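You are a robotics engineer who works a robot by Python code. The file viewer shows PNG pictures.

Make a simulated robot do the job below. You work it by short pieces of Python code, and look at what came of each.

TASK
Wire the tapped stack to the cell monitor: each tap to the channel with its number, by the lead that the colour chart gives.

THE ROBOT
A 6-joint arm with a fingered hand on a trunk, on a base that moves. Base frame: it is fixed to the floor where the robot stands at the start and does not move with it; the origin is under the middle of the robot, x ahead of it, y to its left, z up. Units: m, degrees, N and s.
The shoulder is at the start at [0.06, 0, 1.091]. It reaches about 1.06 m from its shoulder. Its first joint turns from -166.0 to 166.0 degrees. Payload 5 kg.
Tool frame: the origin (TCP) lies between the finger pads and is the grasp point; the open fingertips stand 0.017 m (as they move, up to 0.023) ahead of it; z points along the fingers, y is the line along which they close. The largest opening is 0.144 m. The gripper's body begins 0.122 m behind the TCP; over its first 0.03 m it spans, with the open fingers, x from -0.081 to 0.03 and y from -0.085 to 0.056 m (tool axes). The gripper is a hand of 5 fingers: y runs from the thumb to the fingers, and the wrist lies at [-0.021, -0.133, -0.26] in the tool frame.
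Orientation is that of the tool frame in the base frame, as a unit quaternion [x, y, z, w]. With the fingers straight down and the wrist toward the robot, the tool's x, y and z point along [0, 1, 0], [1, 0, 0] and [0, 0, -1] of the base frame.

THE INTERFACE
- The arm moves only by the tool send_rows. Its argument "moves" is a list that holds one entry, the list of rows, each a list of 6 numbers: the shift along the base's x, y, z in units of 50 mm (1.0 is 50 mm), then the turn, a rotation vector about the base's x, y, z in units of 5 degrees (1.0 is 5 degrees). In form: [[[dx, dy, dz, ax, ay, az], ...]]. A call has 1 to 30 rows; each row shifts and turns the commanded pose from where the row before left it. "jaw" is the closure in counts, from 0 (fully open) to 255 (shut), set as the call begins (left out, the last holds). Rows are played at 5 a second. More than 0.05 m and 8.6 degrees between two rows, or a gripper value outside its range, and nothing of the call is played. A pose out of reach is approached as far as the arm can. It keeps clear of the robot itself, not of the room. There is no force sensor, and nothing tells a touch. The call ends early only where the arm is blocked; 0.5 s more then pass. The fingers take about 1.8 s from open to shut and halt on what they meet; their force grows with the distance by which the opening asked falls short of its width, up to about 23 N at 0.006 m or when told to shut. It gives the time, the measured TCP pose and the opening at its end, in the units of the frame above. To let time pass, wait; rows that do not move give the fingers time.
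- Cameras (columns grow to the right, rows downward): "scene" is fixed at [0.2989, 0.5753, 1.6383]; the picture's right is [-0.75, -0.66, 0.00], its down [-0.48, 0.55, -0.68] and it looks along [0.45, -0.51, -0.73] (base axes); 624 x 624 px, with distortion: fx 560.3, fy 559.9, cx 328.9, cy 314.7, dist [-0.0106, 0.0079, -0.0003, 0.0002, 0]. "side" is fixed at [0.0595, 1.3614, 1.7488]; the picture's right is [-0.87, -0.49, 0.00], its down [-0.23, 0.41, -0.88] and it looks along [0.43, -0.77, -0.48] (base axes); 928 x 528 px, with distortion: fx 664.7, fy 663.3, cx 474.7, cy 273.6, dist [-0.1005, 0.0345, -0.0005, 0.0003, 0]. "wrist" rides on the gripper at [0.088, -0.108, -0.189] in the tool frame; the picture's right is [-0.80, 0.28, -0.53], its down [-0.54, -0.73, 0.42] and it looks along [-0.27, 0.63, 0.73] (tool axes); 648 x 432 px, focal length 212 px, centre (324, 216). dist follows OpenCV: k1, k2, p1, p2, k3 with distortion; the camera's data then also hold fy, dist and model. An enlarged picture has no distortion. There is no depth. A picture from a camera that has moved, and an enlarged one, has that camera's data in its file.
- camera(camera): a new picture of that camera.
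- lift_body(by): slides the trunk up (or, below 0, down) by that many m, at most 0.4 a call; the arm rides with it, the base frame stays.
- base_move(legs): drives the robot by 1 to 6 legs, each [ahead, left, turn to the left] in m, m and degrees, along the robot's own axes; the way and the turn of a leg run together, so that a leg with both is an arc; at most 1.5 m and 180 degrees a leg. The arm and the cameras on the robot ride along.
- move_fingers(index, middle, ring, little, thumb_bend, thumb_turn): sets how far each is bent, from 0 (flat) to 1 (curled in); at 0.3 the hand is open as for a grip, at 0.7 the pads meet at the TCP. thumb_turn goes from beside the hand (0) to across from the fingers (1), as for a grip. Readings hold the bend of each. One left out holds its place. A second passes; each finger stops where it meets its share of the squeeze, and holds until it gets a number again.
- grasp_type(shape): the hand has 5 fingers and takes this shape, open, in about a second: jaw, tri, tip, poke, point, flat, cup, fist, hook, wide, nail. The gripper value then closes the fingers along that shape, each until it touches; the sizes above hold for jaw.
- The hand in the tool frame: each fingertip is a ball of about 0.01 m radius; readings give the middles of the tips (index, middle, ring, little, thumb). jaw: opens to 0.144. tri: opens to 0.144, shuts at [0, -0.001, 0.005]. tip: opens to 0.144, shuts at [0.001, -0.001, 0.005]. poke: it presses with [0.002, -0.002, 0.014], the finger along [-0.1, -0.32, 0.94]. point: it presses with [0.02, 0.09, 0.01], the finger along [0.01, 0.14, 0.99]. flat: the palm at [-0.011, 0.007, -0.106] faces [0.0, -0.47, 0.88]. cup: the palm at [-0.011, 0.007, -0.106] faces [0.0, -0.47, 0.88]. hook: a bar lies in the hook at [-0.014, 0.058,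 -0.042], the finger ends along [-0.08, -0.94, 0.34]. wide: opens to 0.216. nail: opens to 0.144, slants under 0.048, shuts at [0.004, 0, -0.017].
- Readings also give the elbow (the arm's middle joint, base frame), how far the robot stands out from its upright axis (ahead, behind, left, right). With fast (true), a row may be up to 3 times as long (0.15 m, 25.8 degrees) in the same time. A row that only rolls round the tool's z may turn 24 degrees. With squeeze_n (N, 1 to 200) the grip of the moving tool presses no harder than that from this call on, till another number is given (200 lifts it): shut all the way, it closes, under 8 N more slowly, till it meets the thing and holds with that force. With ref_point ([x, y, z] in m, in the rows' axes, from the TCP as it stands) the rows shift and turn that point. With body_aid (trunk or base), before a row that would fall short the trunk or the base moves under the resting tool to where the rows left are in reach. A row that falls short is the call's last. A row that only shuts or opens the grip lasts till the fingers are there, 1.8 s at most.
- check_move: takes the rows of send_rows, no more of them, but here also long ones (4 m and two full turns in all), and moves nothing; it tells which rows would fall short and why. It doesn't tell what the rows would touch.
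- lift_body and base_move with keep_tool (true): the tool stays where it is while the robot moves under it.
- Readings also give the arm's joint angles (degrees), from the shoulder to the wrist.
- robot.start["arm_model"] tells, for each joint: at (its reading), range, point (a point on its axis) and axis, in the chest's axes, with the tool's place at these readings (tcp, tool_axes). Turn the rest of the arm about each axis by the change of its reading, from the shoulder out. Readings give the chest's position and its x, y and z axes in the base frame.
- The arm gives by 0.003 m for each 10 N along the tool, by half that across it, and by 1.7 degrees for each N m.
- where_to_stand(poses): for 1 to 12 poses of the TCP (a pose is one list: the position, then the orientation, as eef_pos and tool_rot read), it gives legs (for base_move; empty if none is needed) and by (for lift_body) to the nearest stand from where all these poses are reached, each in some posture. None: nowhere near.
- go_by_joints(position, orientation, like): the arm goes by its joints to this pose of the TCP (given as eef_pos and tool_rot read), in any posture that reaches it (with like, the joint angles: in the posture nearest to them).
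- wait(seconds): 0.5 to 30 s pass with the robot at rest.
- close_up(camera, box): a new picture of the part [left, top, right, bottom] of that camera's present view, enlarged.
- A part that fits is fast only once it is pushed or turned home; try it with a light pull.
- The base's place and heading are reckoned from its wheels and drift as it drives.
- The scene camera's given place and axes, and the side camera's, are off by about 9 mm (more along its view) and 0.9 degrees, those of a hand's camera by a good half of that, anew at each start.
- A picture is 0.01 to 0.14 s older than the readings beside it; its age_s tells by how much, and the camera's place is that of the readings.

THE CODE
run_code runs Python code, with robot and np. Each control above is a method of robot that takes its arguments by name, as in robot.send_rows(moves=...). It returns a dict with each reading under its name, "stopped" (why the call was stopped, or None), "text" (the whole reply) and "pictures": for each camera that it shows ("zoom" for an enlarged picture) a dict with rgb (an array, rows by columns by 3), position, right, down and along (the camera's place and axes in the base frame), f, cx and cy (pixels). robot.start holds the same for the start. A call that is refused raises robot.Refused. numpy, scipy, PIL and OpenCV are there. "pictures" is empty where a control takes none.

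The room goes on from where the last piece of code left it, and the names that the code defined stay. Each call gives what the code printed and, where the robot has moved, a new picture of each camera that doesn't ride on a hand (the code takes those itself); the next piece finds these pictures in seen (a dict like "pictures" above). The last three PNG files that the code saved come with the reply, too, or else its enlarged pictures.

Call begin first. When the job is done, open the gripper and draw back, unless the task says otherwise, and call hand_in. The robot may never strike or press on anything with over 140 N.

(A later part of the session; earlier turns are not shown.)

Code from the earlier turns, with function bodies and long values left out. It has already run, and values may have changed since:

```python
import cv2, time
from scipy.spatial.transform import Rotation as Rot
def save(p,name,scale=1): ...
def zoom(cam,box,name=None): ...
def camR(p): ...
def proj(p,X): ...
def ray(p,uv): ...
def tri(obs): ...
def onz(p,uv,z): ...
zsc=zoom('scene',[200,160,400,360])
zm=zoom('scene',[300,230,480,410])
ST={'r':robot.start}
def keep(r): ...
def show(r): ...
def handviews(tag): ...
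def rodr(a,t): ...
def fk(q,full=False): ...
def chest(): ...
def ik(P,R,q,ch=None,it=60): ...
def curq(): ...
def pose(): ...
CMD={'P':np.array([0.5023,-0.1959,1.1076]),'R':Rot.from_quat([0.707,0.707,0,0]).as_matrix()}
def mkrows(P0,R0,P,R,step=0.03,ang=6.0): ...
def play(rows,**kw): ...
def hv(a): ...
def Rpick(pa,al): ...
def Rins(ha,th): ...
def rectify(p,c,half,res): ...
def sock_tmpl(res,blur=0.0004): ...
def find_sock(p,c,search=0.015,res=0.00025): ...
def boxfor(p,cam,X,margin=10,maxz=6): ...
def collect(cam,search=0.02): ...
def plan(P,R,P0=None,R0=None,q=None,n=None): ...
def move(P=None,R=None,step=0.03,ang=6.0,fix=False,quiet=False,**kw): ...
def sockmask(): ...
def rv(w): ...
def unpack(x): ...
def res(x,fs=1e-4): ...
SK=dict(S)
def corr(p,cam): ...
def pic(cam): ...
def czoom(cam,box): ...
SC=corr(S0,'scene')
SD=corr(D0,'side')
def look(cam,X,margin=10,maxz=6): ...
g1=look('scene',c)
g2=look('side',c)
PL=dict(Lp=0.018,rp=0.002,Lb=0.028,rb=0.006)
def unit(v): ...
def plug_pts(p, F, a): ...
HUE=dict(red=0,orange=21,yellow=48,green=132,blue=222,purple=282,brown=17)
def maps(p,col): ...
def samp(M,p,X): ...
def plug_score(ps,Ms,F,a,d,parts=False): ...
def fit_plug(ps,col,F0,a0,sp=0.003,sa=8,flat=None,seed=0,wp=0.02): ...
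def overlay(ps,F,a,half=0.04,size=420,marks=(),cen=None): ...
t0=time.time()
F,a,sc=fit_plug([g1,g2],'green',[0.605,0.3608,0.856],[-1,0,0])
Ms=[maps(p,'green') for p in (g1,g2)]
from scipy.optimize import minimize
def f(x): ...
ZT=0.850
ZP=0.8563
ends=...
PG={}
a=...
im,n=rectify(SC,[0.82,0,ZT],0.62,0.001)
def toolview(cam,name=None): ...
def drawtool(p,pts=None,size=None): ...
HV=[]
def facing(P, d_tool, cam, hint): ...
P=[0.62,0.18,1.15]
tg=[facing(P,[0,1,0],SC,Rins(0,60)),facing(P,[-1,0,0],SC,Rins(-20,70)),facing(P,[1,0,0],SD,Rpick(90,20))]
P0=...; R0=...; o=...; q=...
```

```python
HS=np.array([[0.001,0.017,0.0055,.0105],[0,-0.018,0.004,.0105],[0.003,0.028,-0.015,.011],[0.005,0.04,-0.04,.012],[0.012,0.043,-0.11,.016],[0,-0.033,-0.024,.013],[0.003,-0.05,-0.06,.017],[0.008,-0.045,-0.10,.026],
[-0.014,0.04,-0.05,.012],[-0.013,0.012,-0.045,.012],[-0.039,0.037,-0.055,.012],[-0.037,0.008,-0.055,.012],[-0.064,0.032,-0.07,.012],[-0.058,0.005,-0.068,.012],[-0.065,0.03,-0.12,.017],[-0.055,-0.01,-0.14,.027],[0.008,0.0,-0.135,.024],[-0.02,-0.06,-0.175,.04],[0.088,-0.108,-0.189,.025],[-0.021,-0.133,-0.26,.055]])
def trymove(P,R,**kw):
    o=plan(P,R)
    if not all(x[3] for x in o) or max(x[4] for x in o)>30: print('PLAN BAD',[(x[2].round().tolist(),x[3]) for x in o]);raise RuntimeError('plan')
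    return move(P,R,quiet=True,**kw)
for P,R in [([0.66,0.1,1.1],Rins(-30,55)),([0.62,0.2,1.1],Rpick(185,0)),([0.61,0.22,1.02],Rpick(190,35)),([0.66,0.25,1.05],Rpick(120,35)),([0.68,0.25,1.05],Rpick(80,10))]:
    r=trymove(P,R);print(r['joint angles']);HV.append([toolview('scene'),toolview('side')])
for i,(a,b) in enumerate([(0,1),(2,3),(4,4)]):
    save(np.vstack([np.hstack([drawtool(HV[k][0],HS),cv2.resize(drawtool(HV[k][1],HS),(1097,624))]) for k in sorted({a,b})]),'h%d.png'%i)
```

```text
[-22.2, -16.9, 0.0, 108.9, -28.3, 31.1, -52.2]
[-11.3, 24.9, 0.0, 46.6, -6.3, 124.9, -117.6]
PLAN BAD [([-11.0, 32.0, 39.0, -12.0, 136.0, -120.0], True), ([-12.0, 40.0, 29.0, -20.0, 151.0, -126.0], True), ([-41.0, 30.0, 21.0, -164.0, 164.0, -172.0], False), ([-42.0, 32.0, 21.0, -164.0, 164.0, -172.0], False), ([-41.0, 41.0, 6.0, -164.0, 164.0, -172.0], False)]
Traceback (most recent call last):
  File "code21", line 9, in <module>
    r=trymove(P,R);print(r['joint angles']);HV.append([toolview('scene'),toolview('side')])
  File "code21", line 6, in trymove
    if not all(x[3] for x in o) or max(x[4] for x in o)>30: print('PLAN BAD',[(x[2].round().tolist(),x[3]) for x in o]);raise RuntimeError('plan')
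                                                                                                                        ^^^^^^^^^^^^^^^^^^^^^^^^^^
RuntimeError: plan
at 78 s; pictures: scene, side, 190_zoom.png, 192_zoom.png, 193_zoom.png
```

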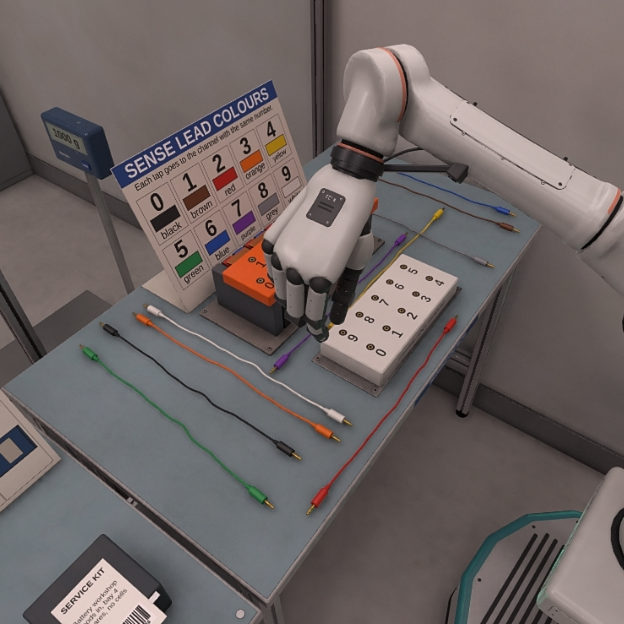

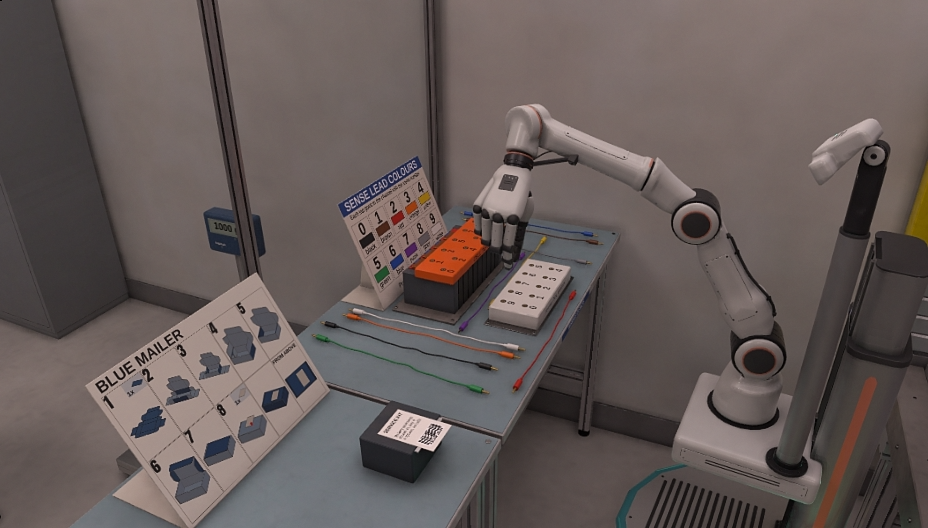

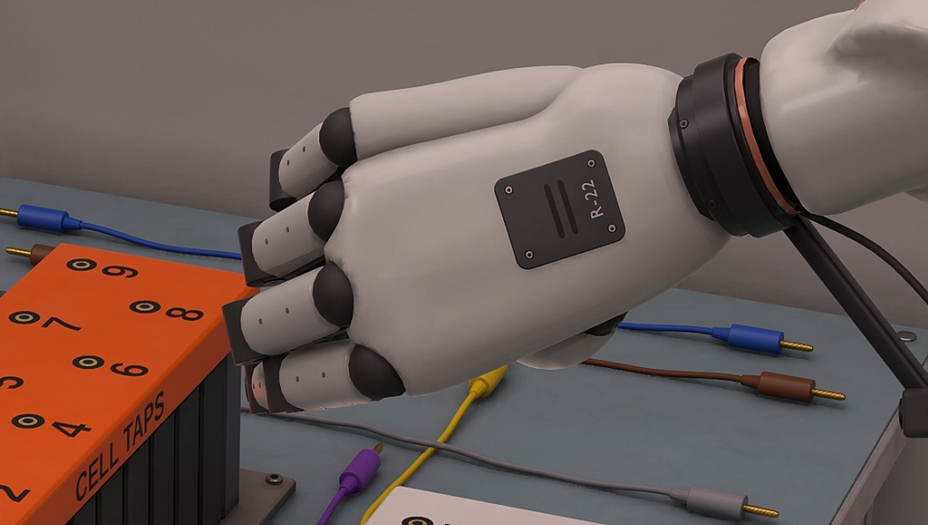

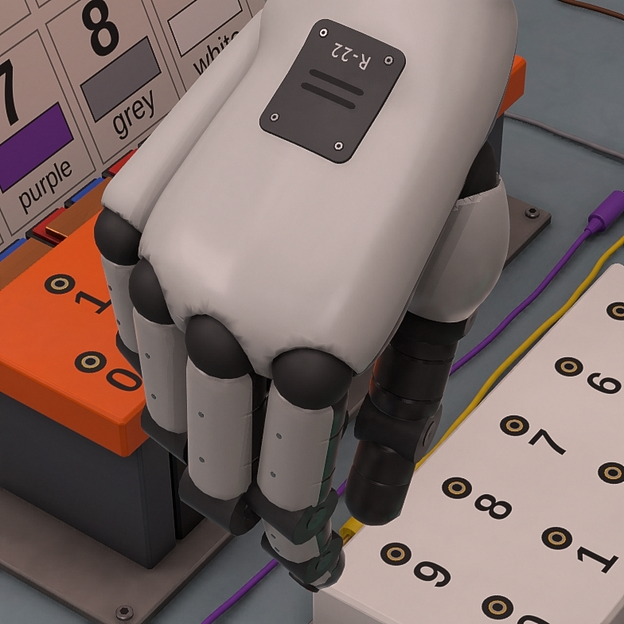

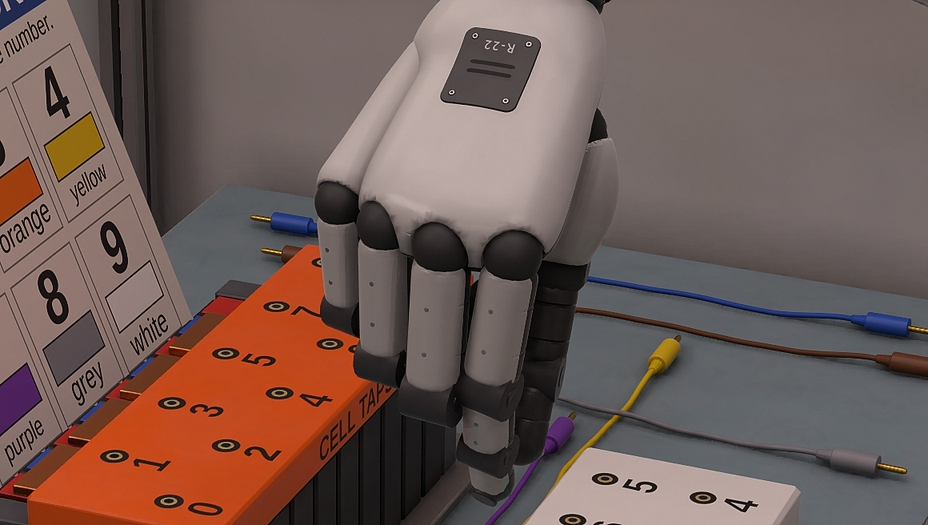

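```python
def ikbest(P,R,cz,seeds=([0,30,80,0,60,-60],[0,30,80,-60,80,100],[0,30,80,50,60,-150],[0,20,80,0,100,-120])):
    c,C=chest();c=np.r_[c[:2],cz]
    for s in seeds:
        q,ok=ik(P,R,s,(c,C),80)
        if ok and q[4]>5 and q[1]>-22: return q
    return None
for P in ([0.62,0.2,0.86],[0.65,-0.35,0.86]):
  for cz in (0.9,1.0,1.1,1.18):
    print(P,cz,' '.join('%d:%s'%(p,(lambda q:'-' if q is None else q[[2,3,4,5]].round().astype(int).tolist())(ikbest(P,Rpick(p,35),cz))) for p in (-90,-45,0,90,135,160,180,200)))
for P,R in [([0.66,0.25,1.05],Rpick(120,35)),([0.68,0.25,1.05],Rpick(80,10))]:
    r=trymove(P,R);print(r['joint angles']);HV.append([toolview('scene'),toolview('side')])
for i,(a,b) in enumerate([(0,1),(2,3)]):
    save(np.vstack([np.hstack([drawtool(HV[k][0],HS),cv2.resize(drawtool(HV[k][1],HS),(1097,624))]) for k in sorted({a,b})]),'h%d.png'%i)
```

```text
[0.62, 0.2, 0.86] 0.9 -90:- -45:[62, -92, 149, 127] 0:[102, -78, 93, 140] 90:[125, 56, 25, -35] 135:[97, 34, 76, -77] 160:[75, 16, 103, -95] 180:[55, -2, 127, -114] 200:-
[0.62, 0.2, 0.86] 1.0 -90:- -45:[68, -77, 131, 146] 0:[106, -76, 83, 154] 90:[130, 98, 23, -78] 135:[101, 43, 68, -86] 160:[80, 22, 93, -99] 180:[61, 4, 115, -114] 200:[39, -21, 144, -138]
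[0.62, 0.2, 0.86] 1.1 -90:- -45:[68, -69, 119, 157] 0:[107, -77, 75, 166] 90:[130, 126, 31, -113] 135:[101, 51, 62, -96] 160:[80, 26, 85, -104] 180:[61, 8, 106, -115] 200:[40, -13, 131, -134]
[0.62, 0.2, 0.86] 1.18 -90:- -45:[65, -65, 112, 164] 0:- 90:[127, 135, 40, -129] 135:[99, 57, 59, -104] 160:[78, 30, 81, -107] 180:[58, 11, 101, -116] 200:[34, -11, 127, -133]
[0.65, -0.35, 0.86] 0.9 -90:[55, -94, 143, 121] -45:[99, -77, 84, 136] 0:[121, -70, 28, 123] 90:[77, 27, 87, -80] 135:- 160:- 180:- 200:-
[0.65, -0.35, 0.86] 1.0 -90:[61, -81, 127, 139] -45:[103, -78, 75, 150] 0:[125, -104, 25, 161] 90:[82, 33, 79, -86] 135:- 160:- 180:- 200:-
[0.65, -0.35, 0.86] 1.1 -90:[61, -74, 117, 150] -45:[104, -81, 68, 163] 0:- 90:[82, 39, 73, -92] 135:- 160:- 180:- 200:-
[0.65, -0.35, 0.86] 1.18 -90:[58, -70, 111, 156] -45:- 0:- 90:[79, 43, 69, -97] 135:- 160:- 180:- 200:-
[-8.7, 14.1, 0.0, 77.1, 22.8, 77.5, -41.1]
[-29.7, 10.0, 0.0, 75.2, -38.7, 72.1, 27.8]
at 84 s; pictures: scene, side, h0.png, h1.png
```

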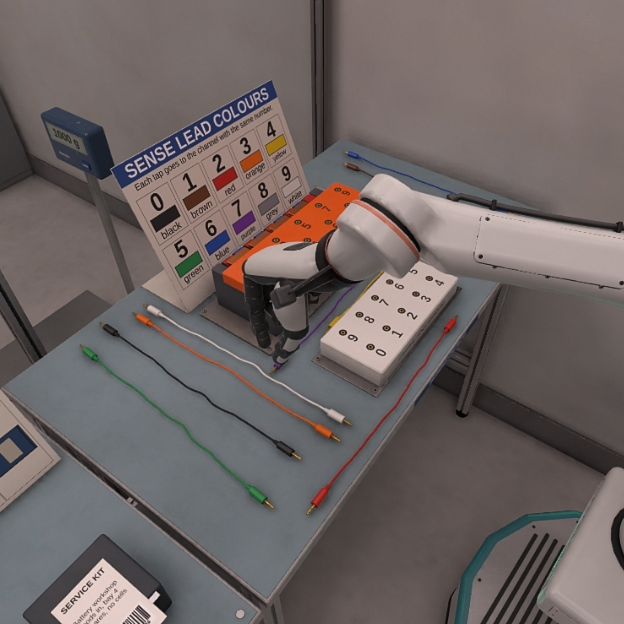

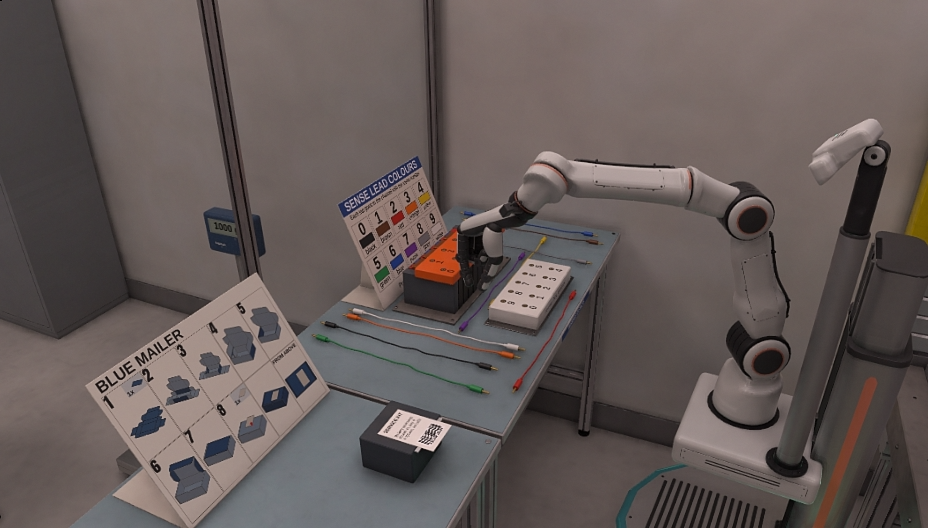

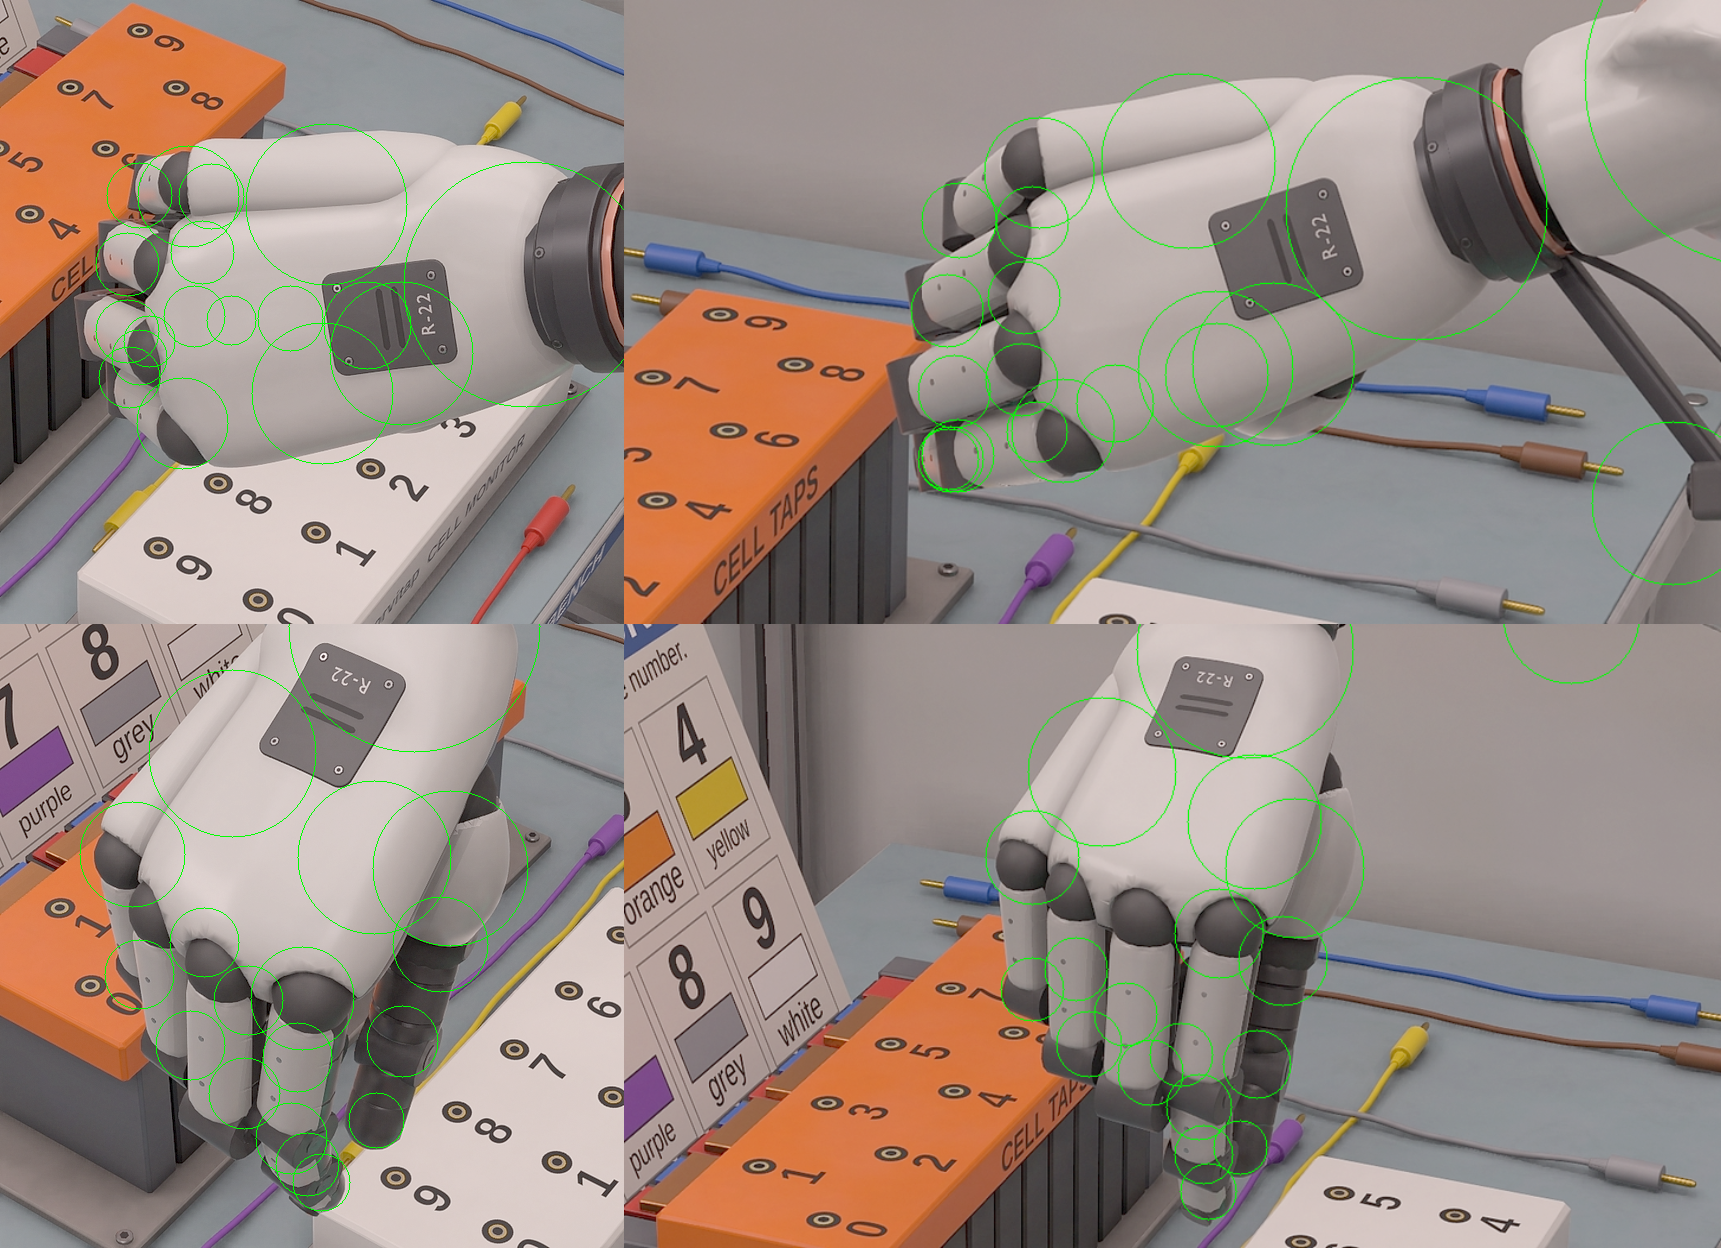

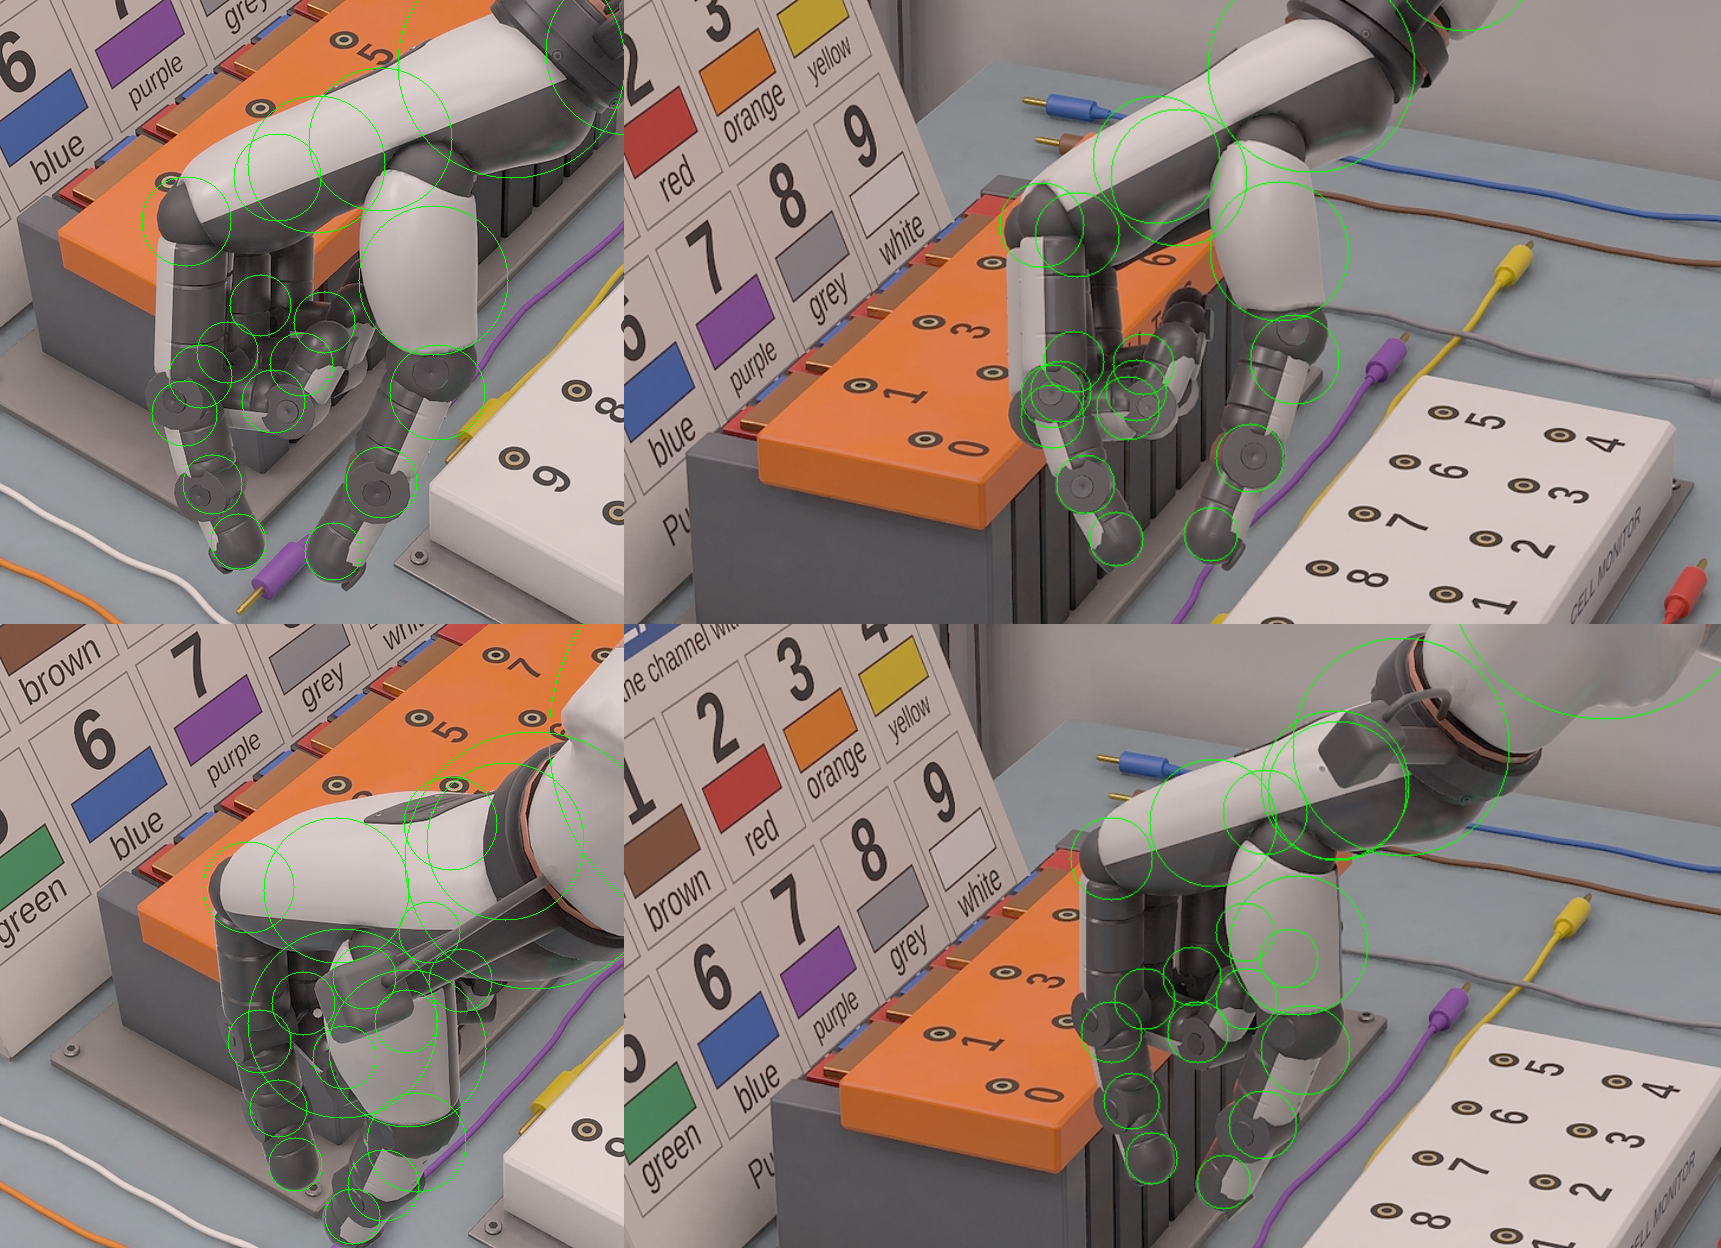

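```python
czm=corr(zm,'scene');czs=corr(zsc,'scene')
U=unit(np.r_[(SK['M9']-SK['M5'])[:2],0]);Vv=np.cross(U,[0,0,1.0])  # U: left along the bench, Vv: away
def uvw(X): X=np.asarray(X);return np.stack([X@Vv,X@U,X[...,2]],-1)
print('mon',[uvw(onz(czm,c,0.8955)) for c in [(73,378),(285,496),(549,168),(355,83)]])
print('stk',[uvw(onz(czs,c,0.9775)) for c in [(71,349),(218,430),(555,121),(422,68)]],uvw(onz(czs,(38,338),0.9575)),uvw(onz(czs,(240,548),0.854)))
print('chart',[uvw(tri(o)[0]) for o in ([(SC,(111,172)),(SD,(338,206))],[(SC,(273,80)),(SD,(419,155))],[(SC,(188,314)),(SD,(383,310))])])
print('table',[uvw(onz(SC,c,ZT)) for c in [(270,603),(548,213),(340,140),(3,388)]])
for k in ('T0','T1','T9','M0','M5'): print(k,uvw(SK[k]))
def locate(col,F0,a0,cams=('scene','side'),flat=None,name='a.png',sp=0.003,sa=8):
    X=[F0+0.02*a0,F0-0.04*a0];ps=[look(c,X,12) for c in cams]
    F,a,sc=fit_plug(ps,col,F0,a0,sp,sa,flat);save(overlay(ps,F,a),name)
    print(col,'F',F,'yaw %.1f elev %.1f'%(np.degrees(np.arctan2(a[1],a[0])),np.degrees(np.arcsin(a[2]))),sc);return F,a
Fw,aw=locate('white',*PG['white',0])
```

```text
mon [array([0.7325, 0.0257, 0.8955]), array([0.605 , 0.0274, 0.8955]), array([ 0.605 , -0.2586,  0.8955]), array([ 0.7316, -0.2588,  0.8955])]
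stk [array([0.9232, 0.0567, 0.9775]), array([0.8144, 0.0588, 0.9775]), array([ 0.8175, -0.2913,  0.9775]), array([ 0.9232, -0.2912,  0.9775])] [0.9626 0.046  0.9575] [0.8259 0.0377 0.854 ]
chart [array([1.11  , 0.0957, 1.1309]), array([ 1.1059, -0.3239,  1.136 ]), array([1.0027, 0.0941, 0.8548])]
table [array([0.5424, 0.4045, 0.85  ]), array([ 0.5493, -0.6391,  0.85  ]), array([ 1.1398, -0.6295,  0.85  ]), array([1.138 , 0.4047, 0.85  ])]
T0 [0.855  0.0352 0.9775]
T1 [0.9031 0.0013 0.9775]
T9 [ 0.9032 -0.2708  0.9775]
M0 [ 0.6521 -0.0098  0.8955]
M5 [ 0.7101 -0.2258  0.8955]
white F [0.6052 0.1786 0.8568] yaw -173.2 elev -0.8 [(1.08, 0.76), (0.93, 0.5)]
at 84 s; pictures: a.png
```

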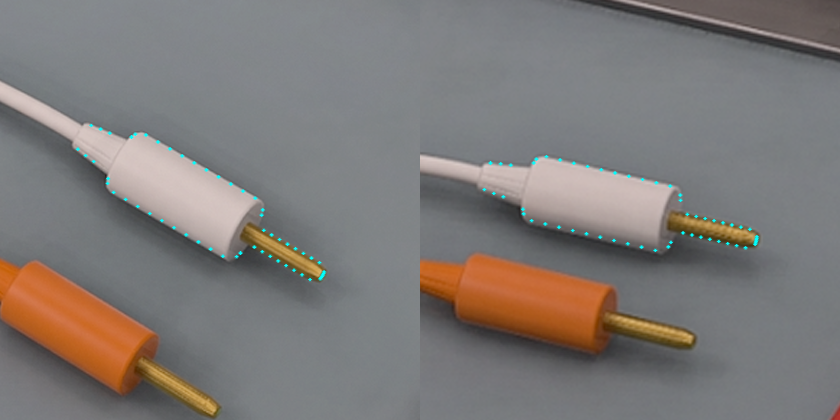

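```python
HS[8]=[-0.016,0.041,-0.042,.013];HS[10]=[-0.039,0.038,-0.048,.013];HS[12]=[-0.062,0.03,-0.068,.012];HS[18]=[0.088,-0.111,-0.195,.022]
HN='itip ttip iDIP iPIP iMCP tIP tMCP thenar mPIP mDIP rPIP rDIP lPIP lDIP lMCP ulnar palm heel cam wrist'.split()
BOX={'table':([0.545,-0.64,0.5],[1.14,1.2,0.85]),'monitor':([0.604,-0.26,0.85],[0.733,0.028,0.8955]),'lid':([0.814,-0.292,0.957],[0.924,0.059,0.9775]),'stack':([0.825,-0.28,0.85],[0.963,0.046,0.962]),'wall':([-1,-2,0],[3,-0.69,3]),'box':([0.56,0.5,0.85],[0.75,0.75,0.94])}
PLUGGED={}
def sdist(X):
    W=uvw(X);out={}
    for k,(lo,hi) in BOX.items(): out[k]=np.linalg.norm(np.maximum(0,np.maximum(np.array(lo)-W,W-np.array(hi))),axis=-1)
    A=np.array([0.998,0.85]);B=np.array([1.11,1.135]);d=B-A;w=W[...,[0,2]];t=np.clip((w-A)@d/(d@d),0,1)
    out['chart']=np.hypot(np.linalg.norm(w-A-t[...,None]*d,axis=-1),np.maximum(0,np.maximum(-0.325-W[...,1],W[...,1]-0.096)))
    for k in PLUGGED:
        s=SK[k];h=np.hypot(X[...,0]-s[0],X[...,1]-s[1])
        out[k]=np.minimum(np.hypot(np.maximum(0,h-0.00625),np.maximum(0,X[...,2]-s[2]-0.028)),np.hypot(np.maximum(0,h-0.003),np.maximum(0,X[...,2]-s[2]-0.039)))
    return out
def clear(P,R,q=None,skip=(),n=3):
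    X=P+HS[:,:3]@R.T;r=HS[:,3];names=list(HN)
    if q is not None:
        c,C=chest();ps=fk(q,True)[2]@C.T+c
        ex=[ps[2]+t*(ps[4]-ps[2]) for t in np.linspace(0,1,6)]+[ps[5]];X=np.vstack([X,ex]);r=np.r_[r,[0.06]*7];names+=['arm']*7
    L=[(float(d[i]-r[i]),names[i],k) for k,d in sdist(X).items() if k not in skip for i in range(len(r))]
    return [(round(a*1000),b,c) for a,b,c in sorted(L)[:n]]
def go(P=None,R=None,minc=8,skip=(),**kw):
    P=CMD['P'] if P is None else np.array(P,float);R=CMD['R'] if R is None else R
    o=plan(P,R)
    if not all(x[3] for x in o) or max(x[4] for x in o)>30 or min(x[2][1] for x in o)<-24: print('PLAN BAD',[(x[2].round().tolist(),x[3]) for x in o]);raise RuntimeError('plan')
    c=min(clear(x[0],x[1],x[2],skip)[0] for x in o)
    if c[0]<minc: print('CLEARANCE',c);raise RuntimeError('clear')
    r=move(P,R,quiet=True,**kw)
    if np.linalg.norm(pose()[0]-P)>0.008: raise RuntimeError('short')
    return r
def trunk(z):
    dz=z-chest()[0][2]
    if abs(dz)>0.01:
        P,R=pose();q,ok=ik(P,R,curq(),(chest()[0]+[0,0,dz],chest()[1]),200)
        if not ok: raise RuntimeError('trunk ik')
        r=keep(robot.lift_body(by=float(dz),keep_tool=True));CMD['P'],CMD['R']=pose()
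        if r['stopped']: print(r['stopped'])
def nudge(d=(0,0,0),w=(0,0,0),n=1,**kw):
    d=np.array(d,float);w=np.array(w,float)
    r=play([list(map(float,np.r_[d/n/0.05,w/n/5]))]*n,**kw);CMD['P']=CMD['P']+d;CMD['R']=rv(np.radians(w))@CMD['R'];return r
def settle(P,R):
    p,Rm=pose();return nudge(P-p,np.degrees(Rot.from_matrix(R@Rm.T).as_rotvec()))
PC=np.array([0.0007,-0.0008,0.0048])
def yaw(a): return np.degrees(np.arctan2(a[1],a[0]))
def tips():
    P,R=pose();f=np.array(ST['r']['fingertips']);return P+R@f[0],P+R@f[4]
Rg=Rpick(yaw(aw),38);G=Fw-0.016*aw;G[2]=ZT+0.0125;Pg=G-Rg@PC
for cz in (1.0,1.05,1.1): print(cz,ikbest(Pg,Rg,cz),ikbest(Pg+[0,0,0.15],Rg,cz))
print(clear(Pg,Rg,n=8))
go([0.64,0.2,1.02],Rpick(135,10));trunk(1.08)
go([0.62,0.19,0.98],Rpick(yaw(aw),20));r=go(Pg+[0,0,0.03],Rg,jaw=220);settle(Pg+[0,0,0.03],Rg);show(ST['r']);print(Pg+[0,0,0.03])
def views(X,cams=('scene','side','wrist'),half=0.05,name='a.png',size=520,marks=()):
    X=np.array(X);ps=[look(c,[X+np.array(d)*half for d in ([1,0,0],[-1,0,0],[0,1,0],[0,-1,0],[0,0,1],[0,0,-1])],3) for c in cams]
    im=overlay(ps,None,None,half,size,marks,X)
    if name: save(im,name)
    return im
views(G+[0,0,0.015],marks=tips());
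```

```text
1.0 [  -8.8304   59.1581   48.8538   -8.0131  131.5761 -123.8527] None
1.05 [  -8.8347   62.5337   49.8912   -5.0136  125.909  -123.1097] [  -8.8224   55.5895   41.1799  -17.853   148.2492 -128.3772]
1.1 [  -8.8389   66.7753   49.3374   -2.6927  121.3888 -122.761 ] [  -8.8248   56.7485   46.1048  -11.9752  138.6847 -125.304 ]
[(2, 'itip', 'table'), (2, 'ttip', 'table'), (12, 'heel', 'lid'), (17, 'rPIP', 'table'), (19, 'iDIP', 'table'), (19, 'lPIP', 'table'), (22, 'lDIP', 'table'), (22, 'tIP', 'table')]
{'t': 93.4, 'eef_pos': [0.6251, 0.1826, 0.8974], 'tool_rot': [-0.055, 0.944, -0.02, -0.325], 'gripper_width': 0.017, 'bend': [0.64, 0.93, 0.95, 0.96, 0.65, 1.0], 'fingertips': [[0.0009, 0.0187, 0.0059], [-0.0121, -0.0042, -0.0673], [-0.0348, -0.0107, -0.0788], [-0.0519, -0.0129, -0.0885], [0.0004, -0.0211, 0.004]], 'joint angles': [-8.8, 61.7, 0.0, 50.9, -4.8, 125.4, -122.8], 'stopped': None}
[0.6245 0.1817 0.8959]
at 93 s; pictures: scene, side, a.png
```

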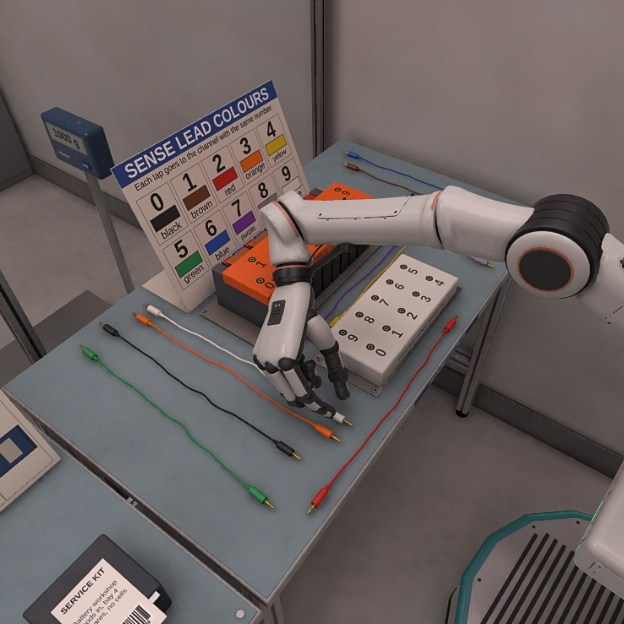

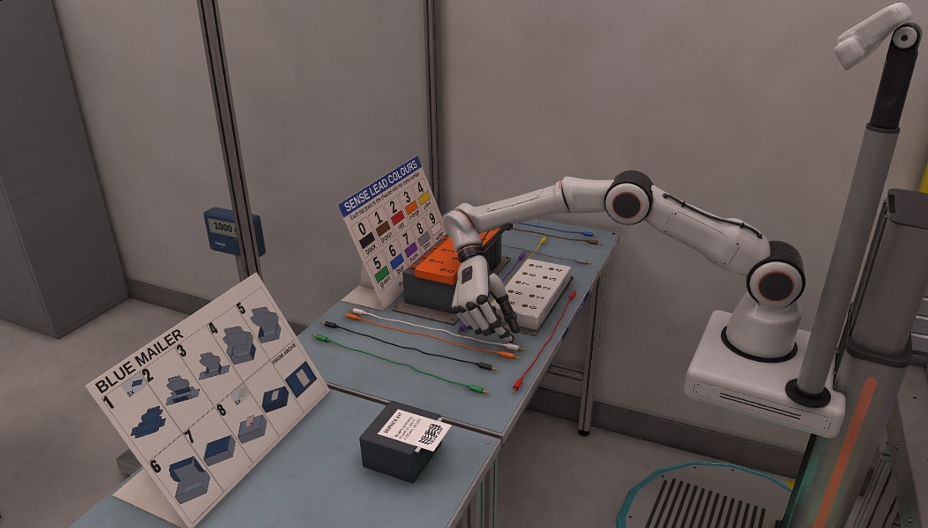

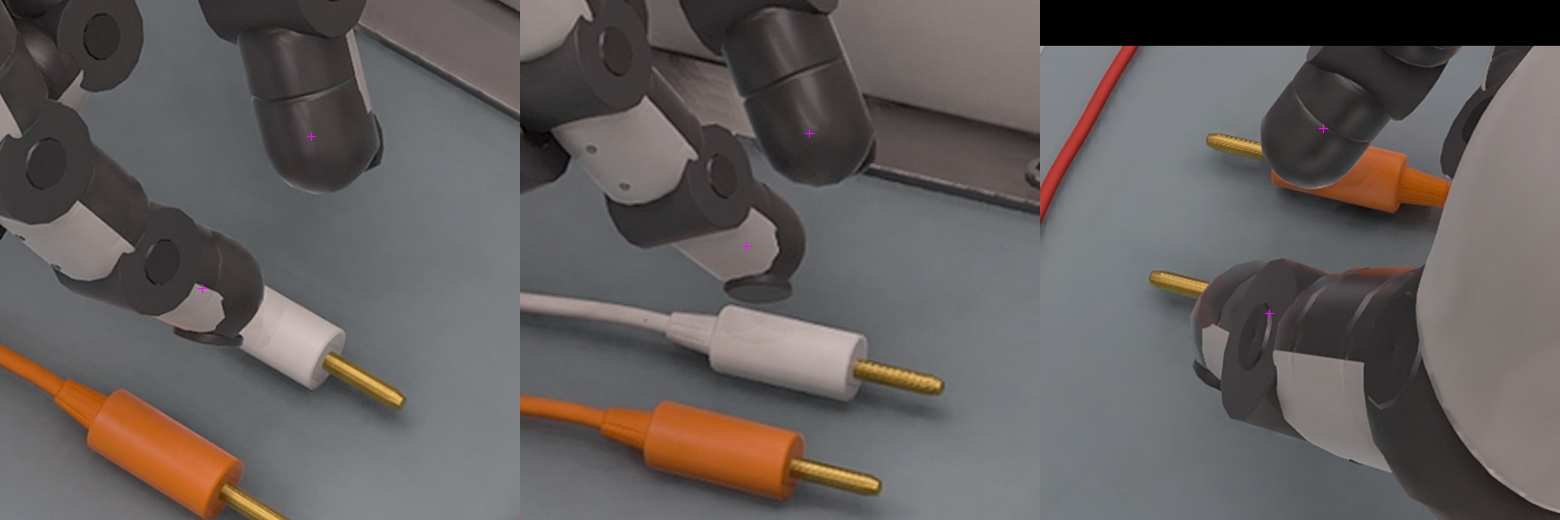

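```python
def st(tag=''):
    r=ST['r'];a,b=tips();print(tag,'pinch',((a+b)/2).round(4),'h %.1f %.1f'%((a[2]-ZT)*1e3,(b[2]-ZT)*1e3),'w',r['gripper_width'],r['fingertips'][0],r['fingertips'][4],'cmd-meas',((CMD['P']-pose()[0])*1e3).round(1))
nudge([0,0,-0.02],n=4);st()
a,b=tips();e=G-(a+b)/2;nudge([e[0],e[1],-0.006],n=2);st()
for i in range(4):
    nudge([0,0,-0.0015]);st()
views(G,marks=tips(),half=0.04);
```

```text
pinch [0.6218 0.1794 0.8745] h 23.9 25.1 w 0.017 [0.0009, 0.0187, 0.0059] [0.0004, -0.0211, 0.004] cmd-meas [-0.6  0.2  0.2]
 pinch [0.6194 0.1812 0.869 ] h 18.4 19.6 w 0.017 [0.0009, 0.0187, 0.0059] [0.0004, -0.0211, 0.004] cmd-meas [ 1.1 -0.5 -0.3]
 pinch [0.6187 0.1802 0.8679] h 17.3 18.5 w 0.017 [0.0009, 0.0187, 0.0059] [0.0004, -0.0211, 0.004] cmd-meas [ 1.8  0.5 -0.7]
 pinch [0.6193 0.1806 0.8669] h 16.3 17.5 w 0.017 [0.0009, 0.0187, 0.0059] [0.0004, -0.0211, 0.004] cmd-meas [ 1.2  0.1 -1.2]
 pinch [0.6201 0.1807 0.8651] h 14.5 15.8 w 0.017 [0.0009, 0.0187, 0.0059] [0.0004, -0.0211, 0.004] cmd-meas [ 0.4  0.  -0.9]
 pinch [0.6202 0.1803 0.8646] h 13.9 15.3 w 0.0173 [0.0009, 0.0187, 0.0059] [0.0004, -0.0211, 0.004] cmd-meas [ 0.3  0.4 -1.9]
at 97 s; pictures: scene, side, a.png
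```

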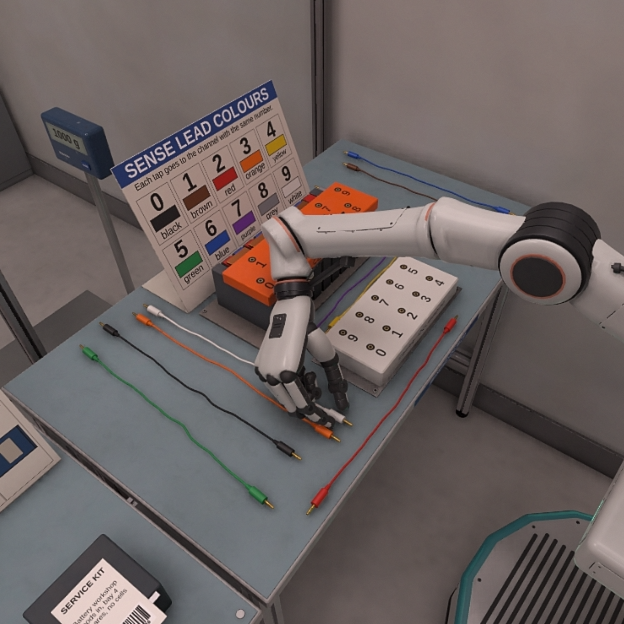

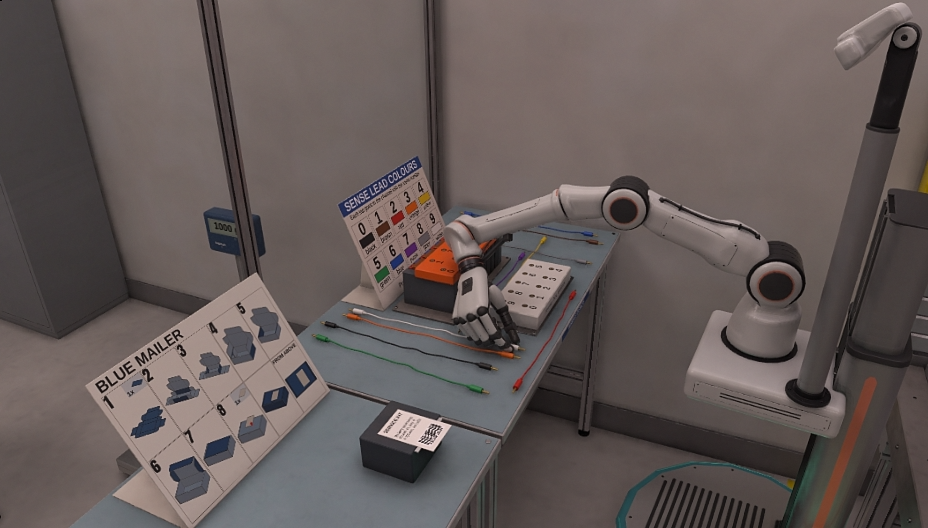

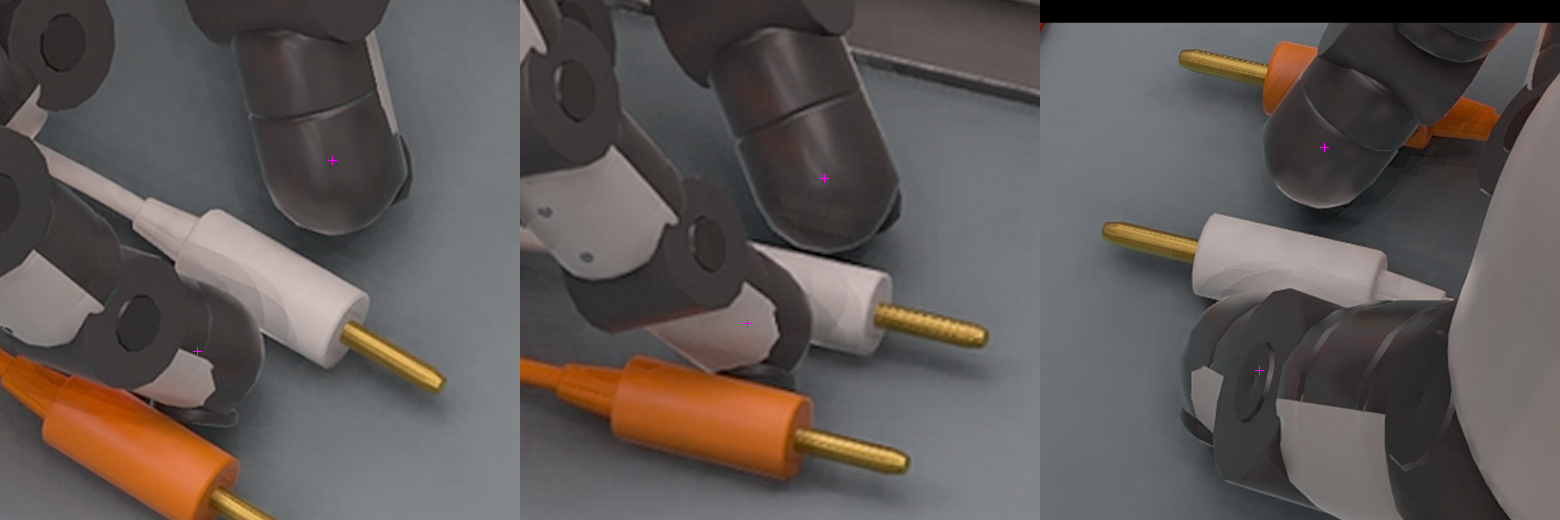

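```python
def level():
    a,b=tips();d=a-b;ax=unit(np.cross(d,[0,0,1.0]));return -np.degrees(np.arcsin(d[2]/np.linalg.norm(d)))*ax
nudge(w=level());st()
for i in range(4):
    nudge([0,0,-0.001]);st()
views(G,marks=tips(),half=0.04);
```

```text
pinch [0.6202 0.1806 0.8657] h 15.1 16.3 w 0.0185 [0.0009, 0.0187, 0.0059] [0.0014, -0.0213, 0.0034] cmd-meas [ 0.1  0.  -2.5]
 pinch [0.6197 0.1804 0.8647] h 15.2 14.3 w 0.0186 [0.0009, 0.0187, 0.0059] [0.0002, -0.0213, 0.0051] cmd-meas [ 0.6  0.3 -3.6]
 pinch [0.6207 0.1811 0.8647] h 15.2 14.3 w 0.0186 [0.0009, 0.0187, 0.0059] [0.0002, -0.0213, 0.0051] cmd-meas [-0.4 -0.4 -4.6]
 pinch [0.6205 0.1805 0.8648] h 14.3 15.3 w 0.0175 [0.0009, 0.0187, 0.0059] [0.0011, -0.0203, 0.0035] cmd-meas [-0.2  0.7 -4.7]
 pinch [0.6207 0.1806 0.8643] h 14.2 14.4 w 0.0174 [0.0009, 0.0187, 0.0059] [0.0008, -0.021, 0.0042] cmd-meas [-0.4  0.2 -5.6]
at 100 s; pictures: scene, side, a.png
```

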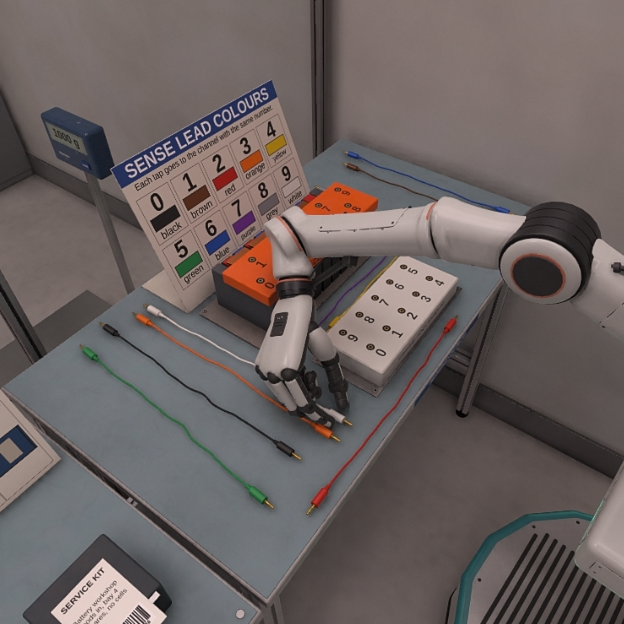

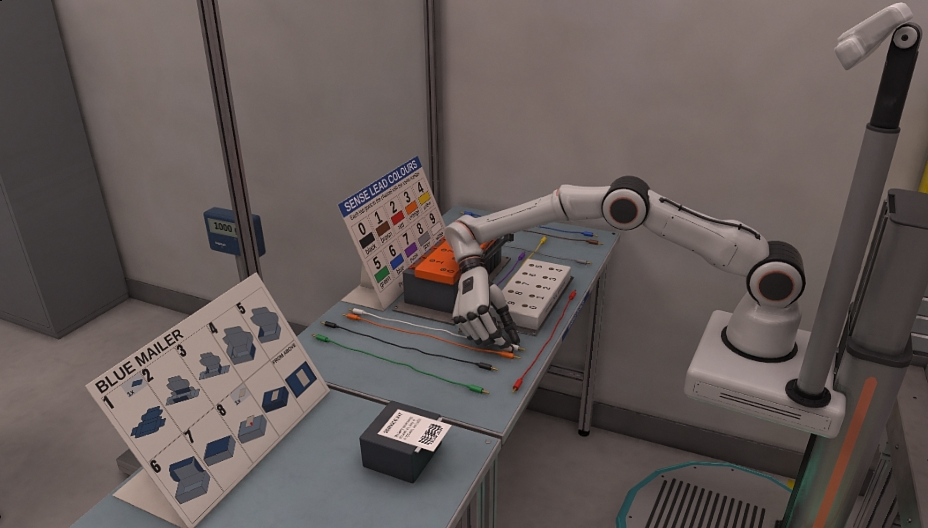

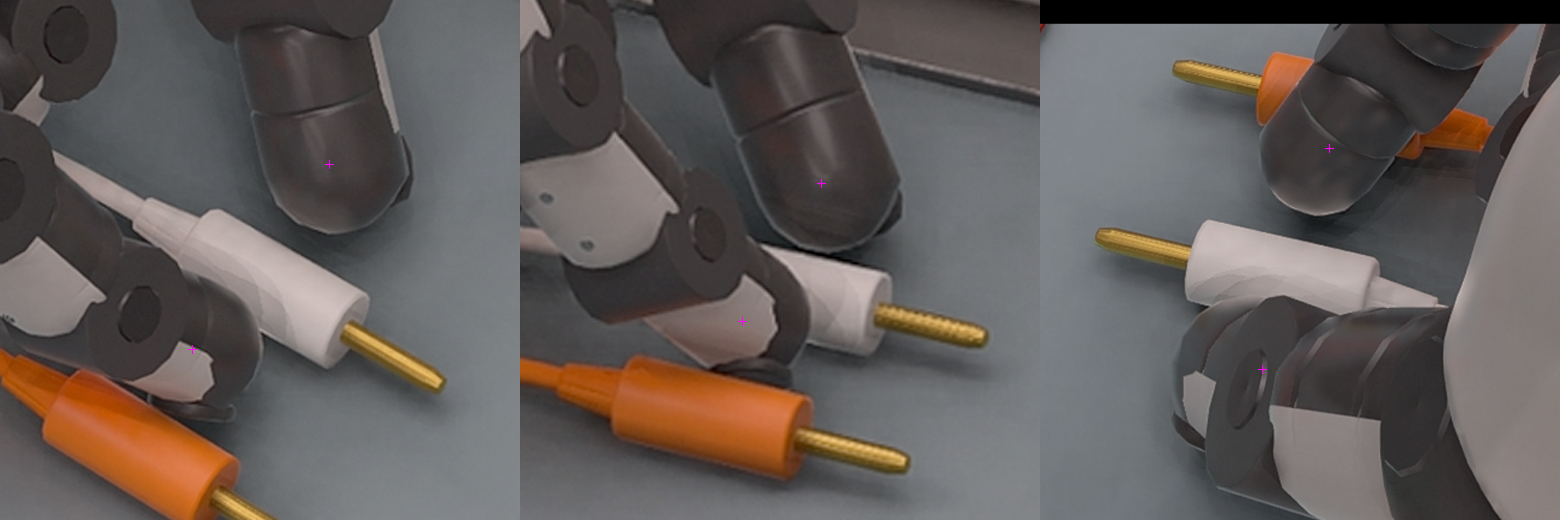

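```python
nudge([0,0,0.0042]);st()
nudge(n=2,jaw=255,squeeze_n=8);st('closed')
keep(robot.wait(seconds=0.5));st()
v1=views(G,marks=tips(),half=0.04,name=None)
nudge([0,0,0.016],n=4);st('lifted')
v2=views(G+[0,0,0.016],marks=tips(),half=0.04,name=None);save(np.vstack([v1,v2]),'a.png')
```

```text
pinch [0.6213 0.1799 0.866 ] h 16.2 15.9 w 0.0181 [0.0009, 0.0187, 0.0059] [-0.0001, -0.0221, 0.0039] cmd-meas [-0.5  0.4 -3.3]
closed pinch [0.6196 0.1789 0.8662] h 16.2 16.2 w 0.0011 [0.0023, 0.0087, 0.0063] [0.0014, -0.0146, 0.0047] cmd-meas [-0.2  0.  -3.1]
 pinch [0.6196 0.1788 0.8662] h 16.2 16.2 w 0.0011 [0.0023, 0.0087, 0.0063] [0.0014, -0.0146, 0.0047] cmd-meas [-0.2  0.1 -3.1]
lifted pinch [0.62   0.1775 0.8801] h 30.2 30.0 w 0.0 [0.003, 0.0047, 0.0054] [0.001, -0.011, 0.0035] cmd-meas [-0.   1.2 -0.1]
at 104 s; pictures: scene, side, a.png
```

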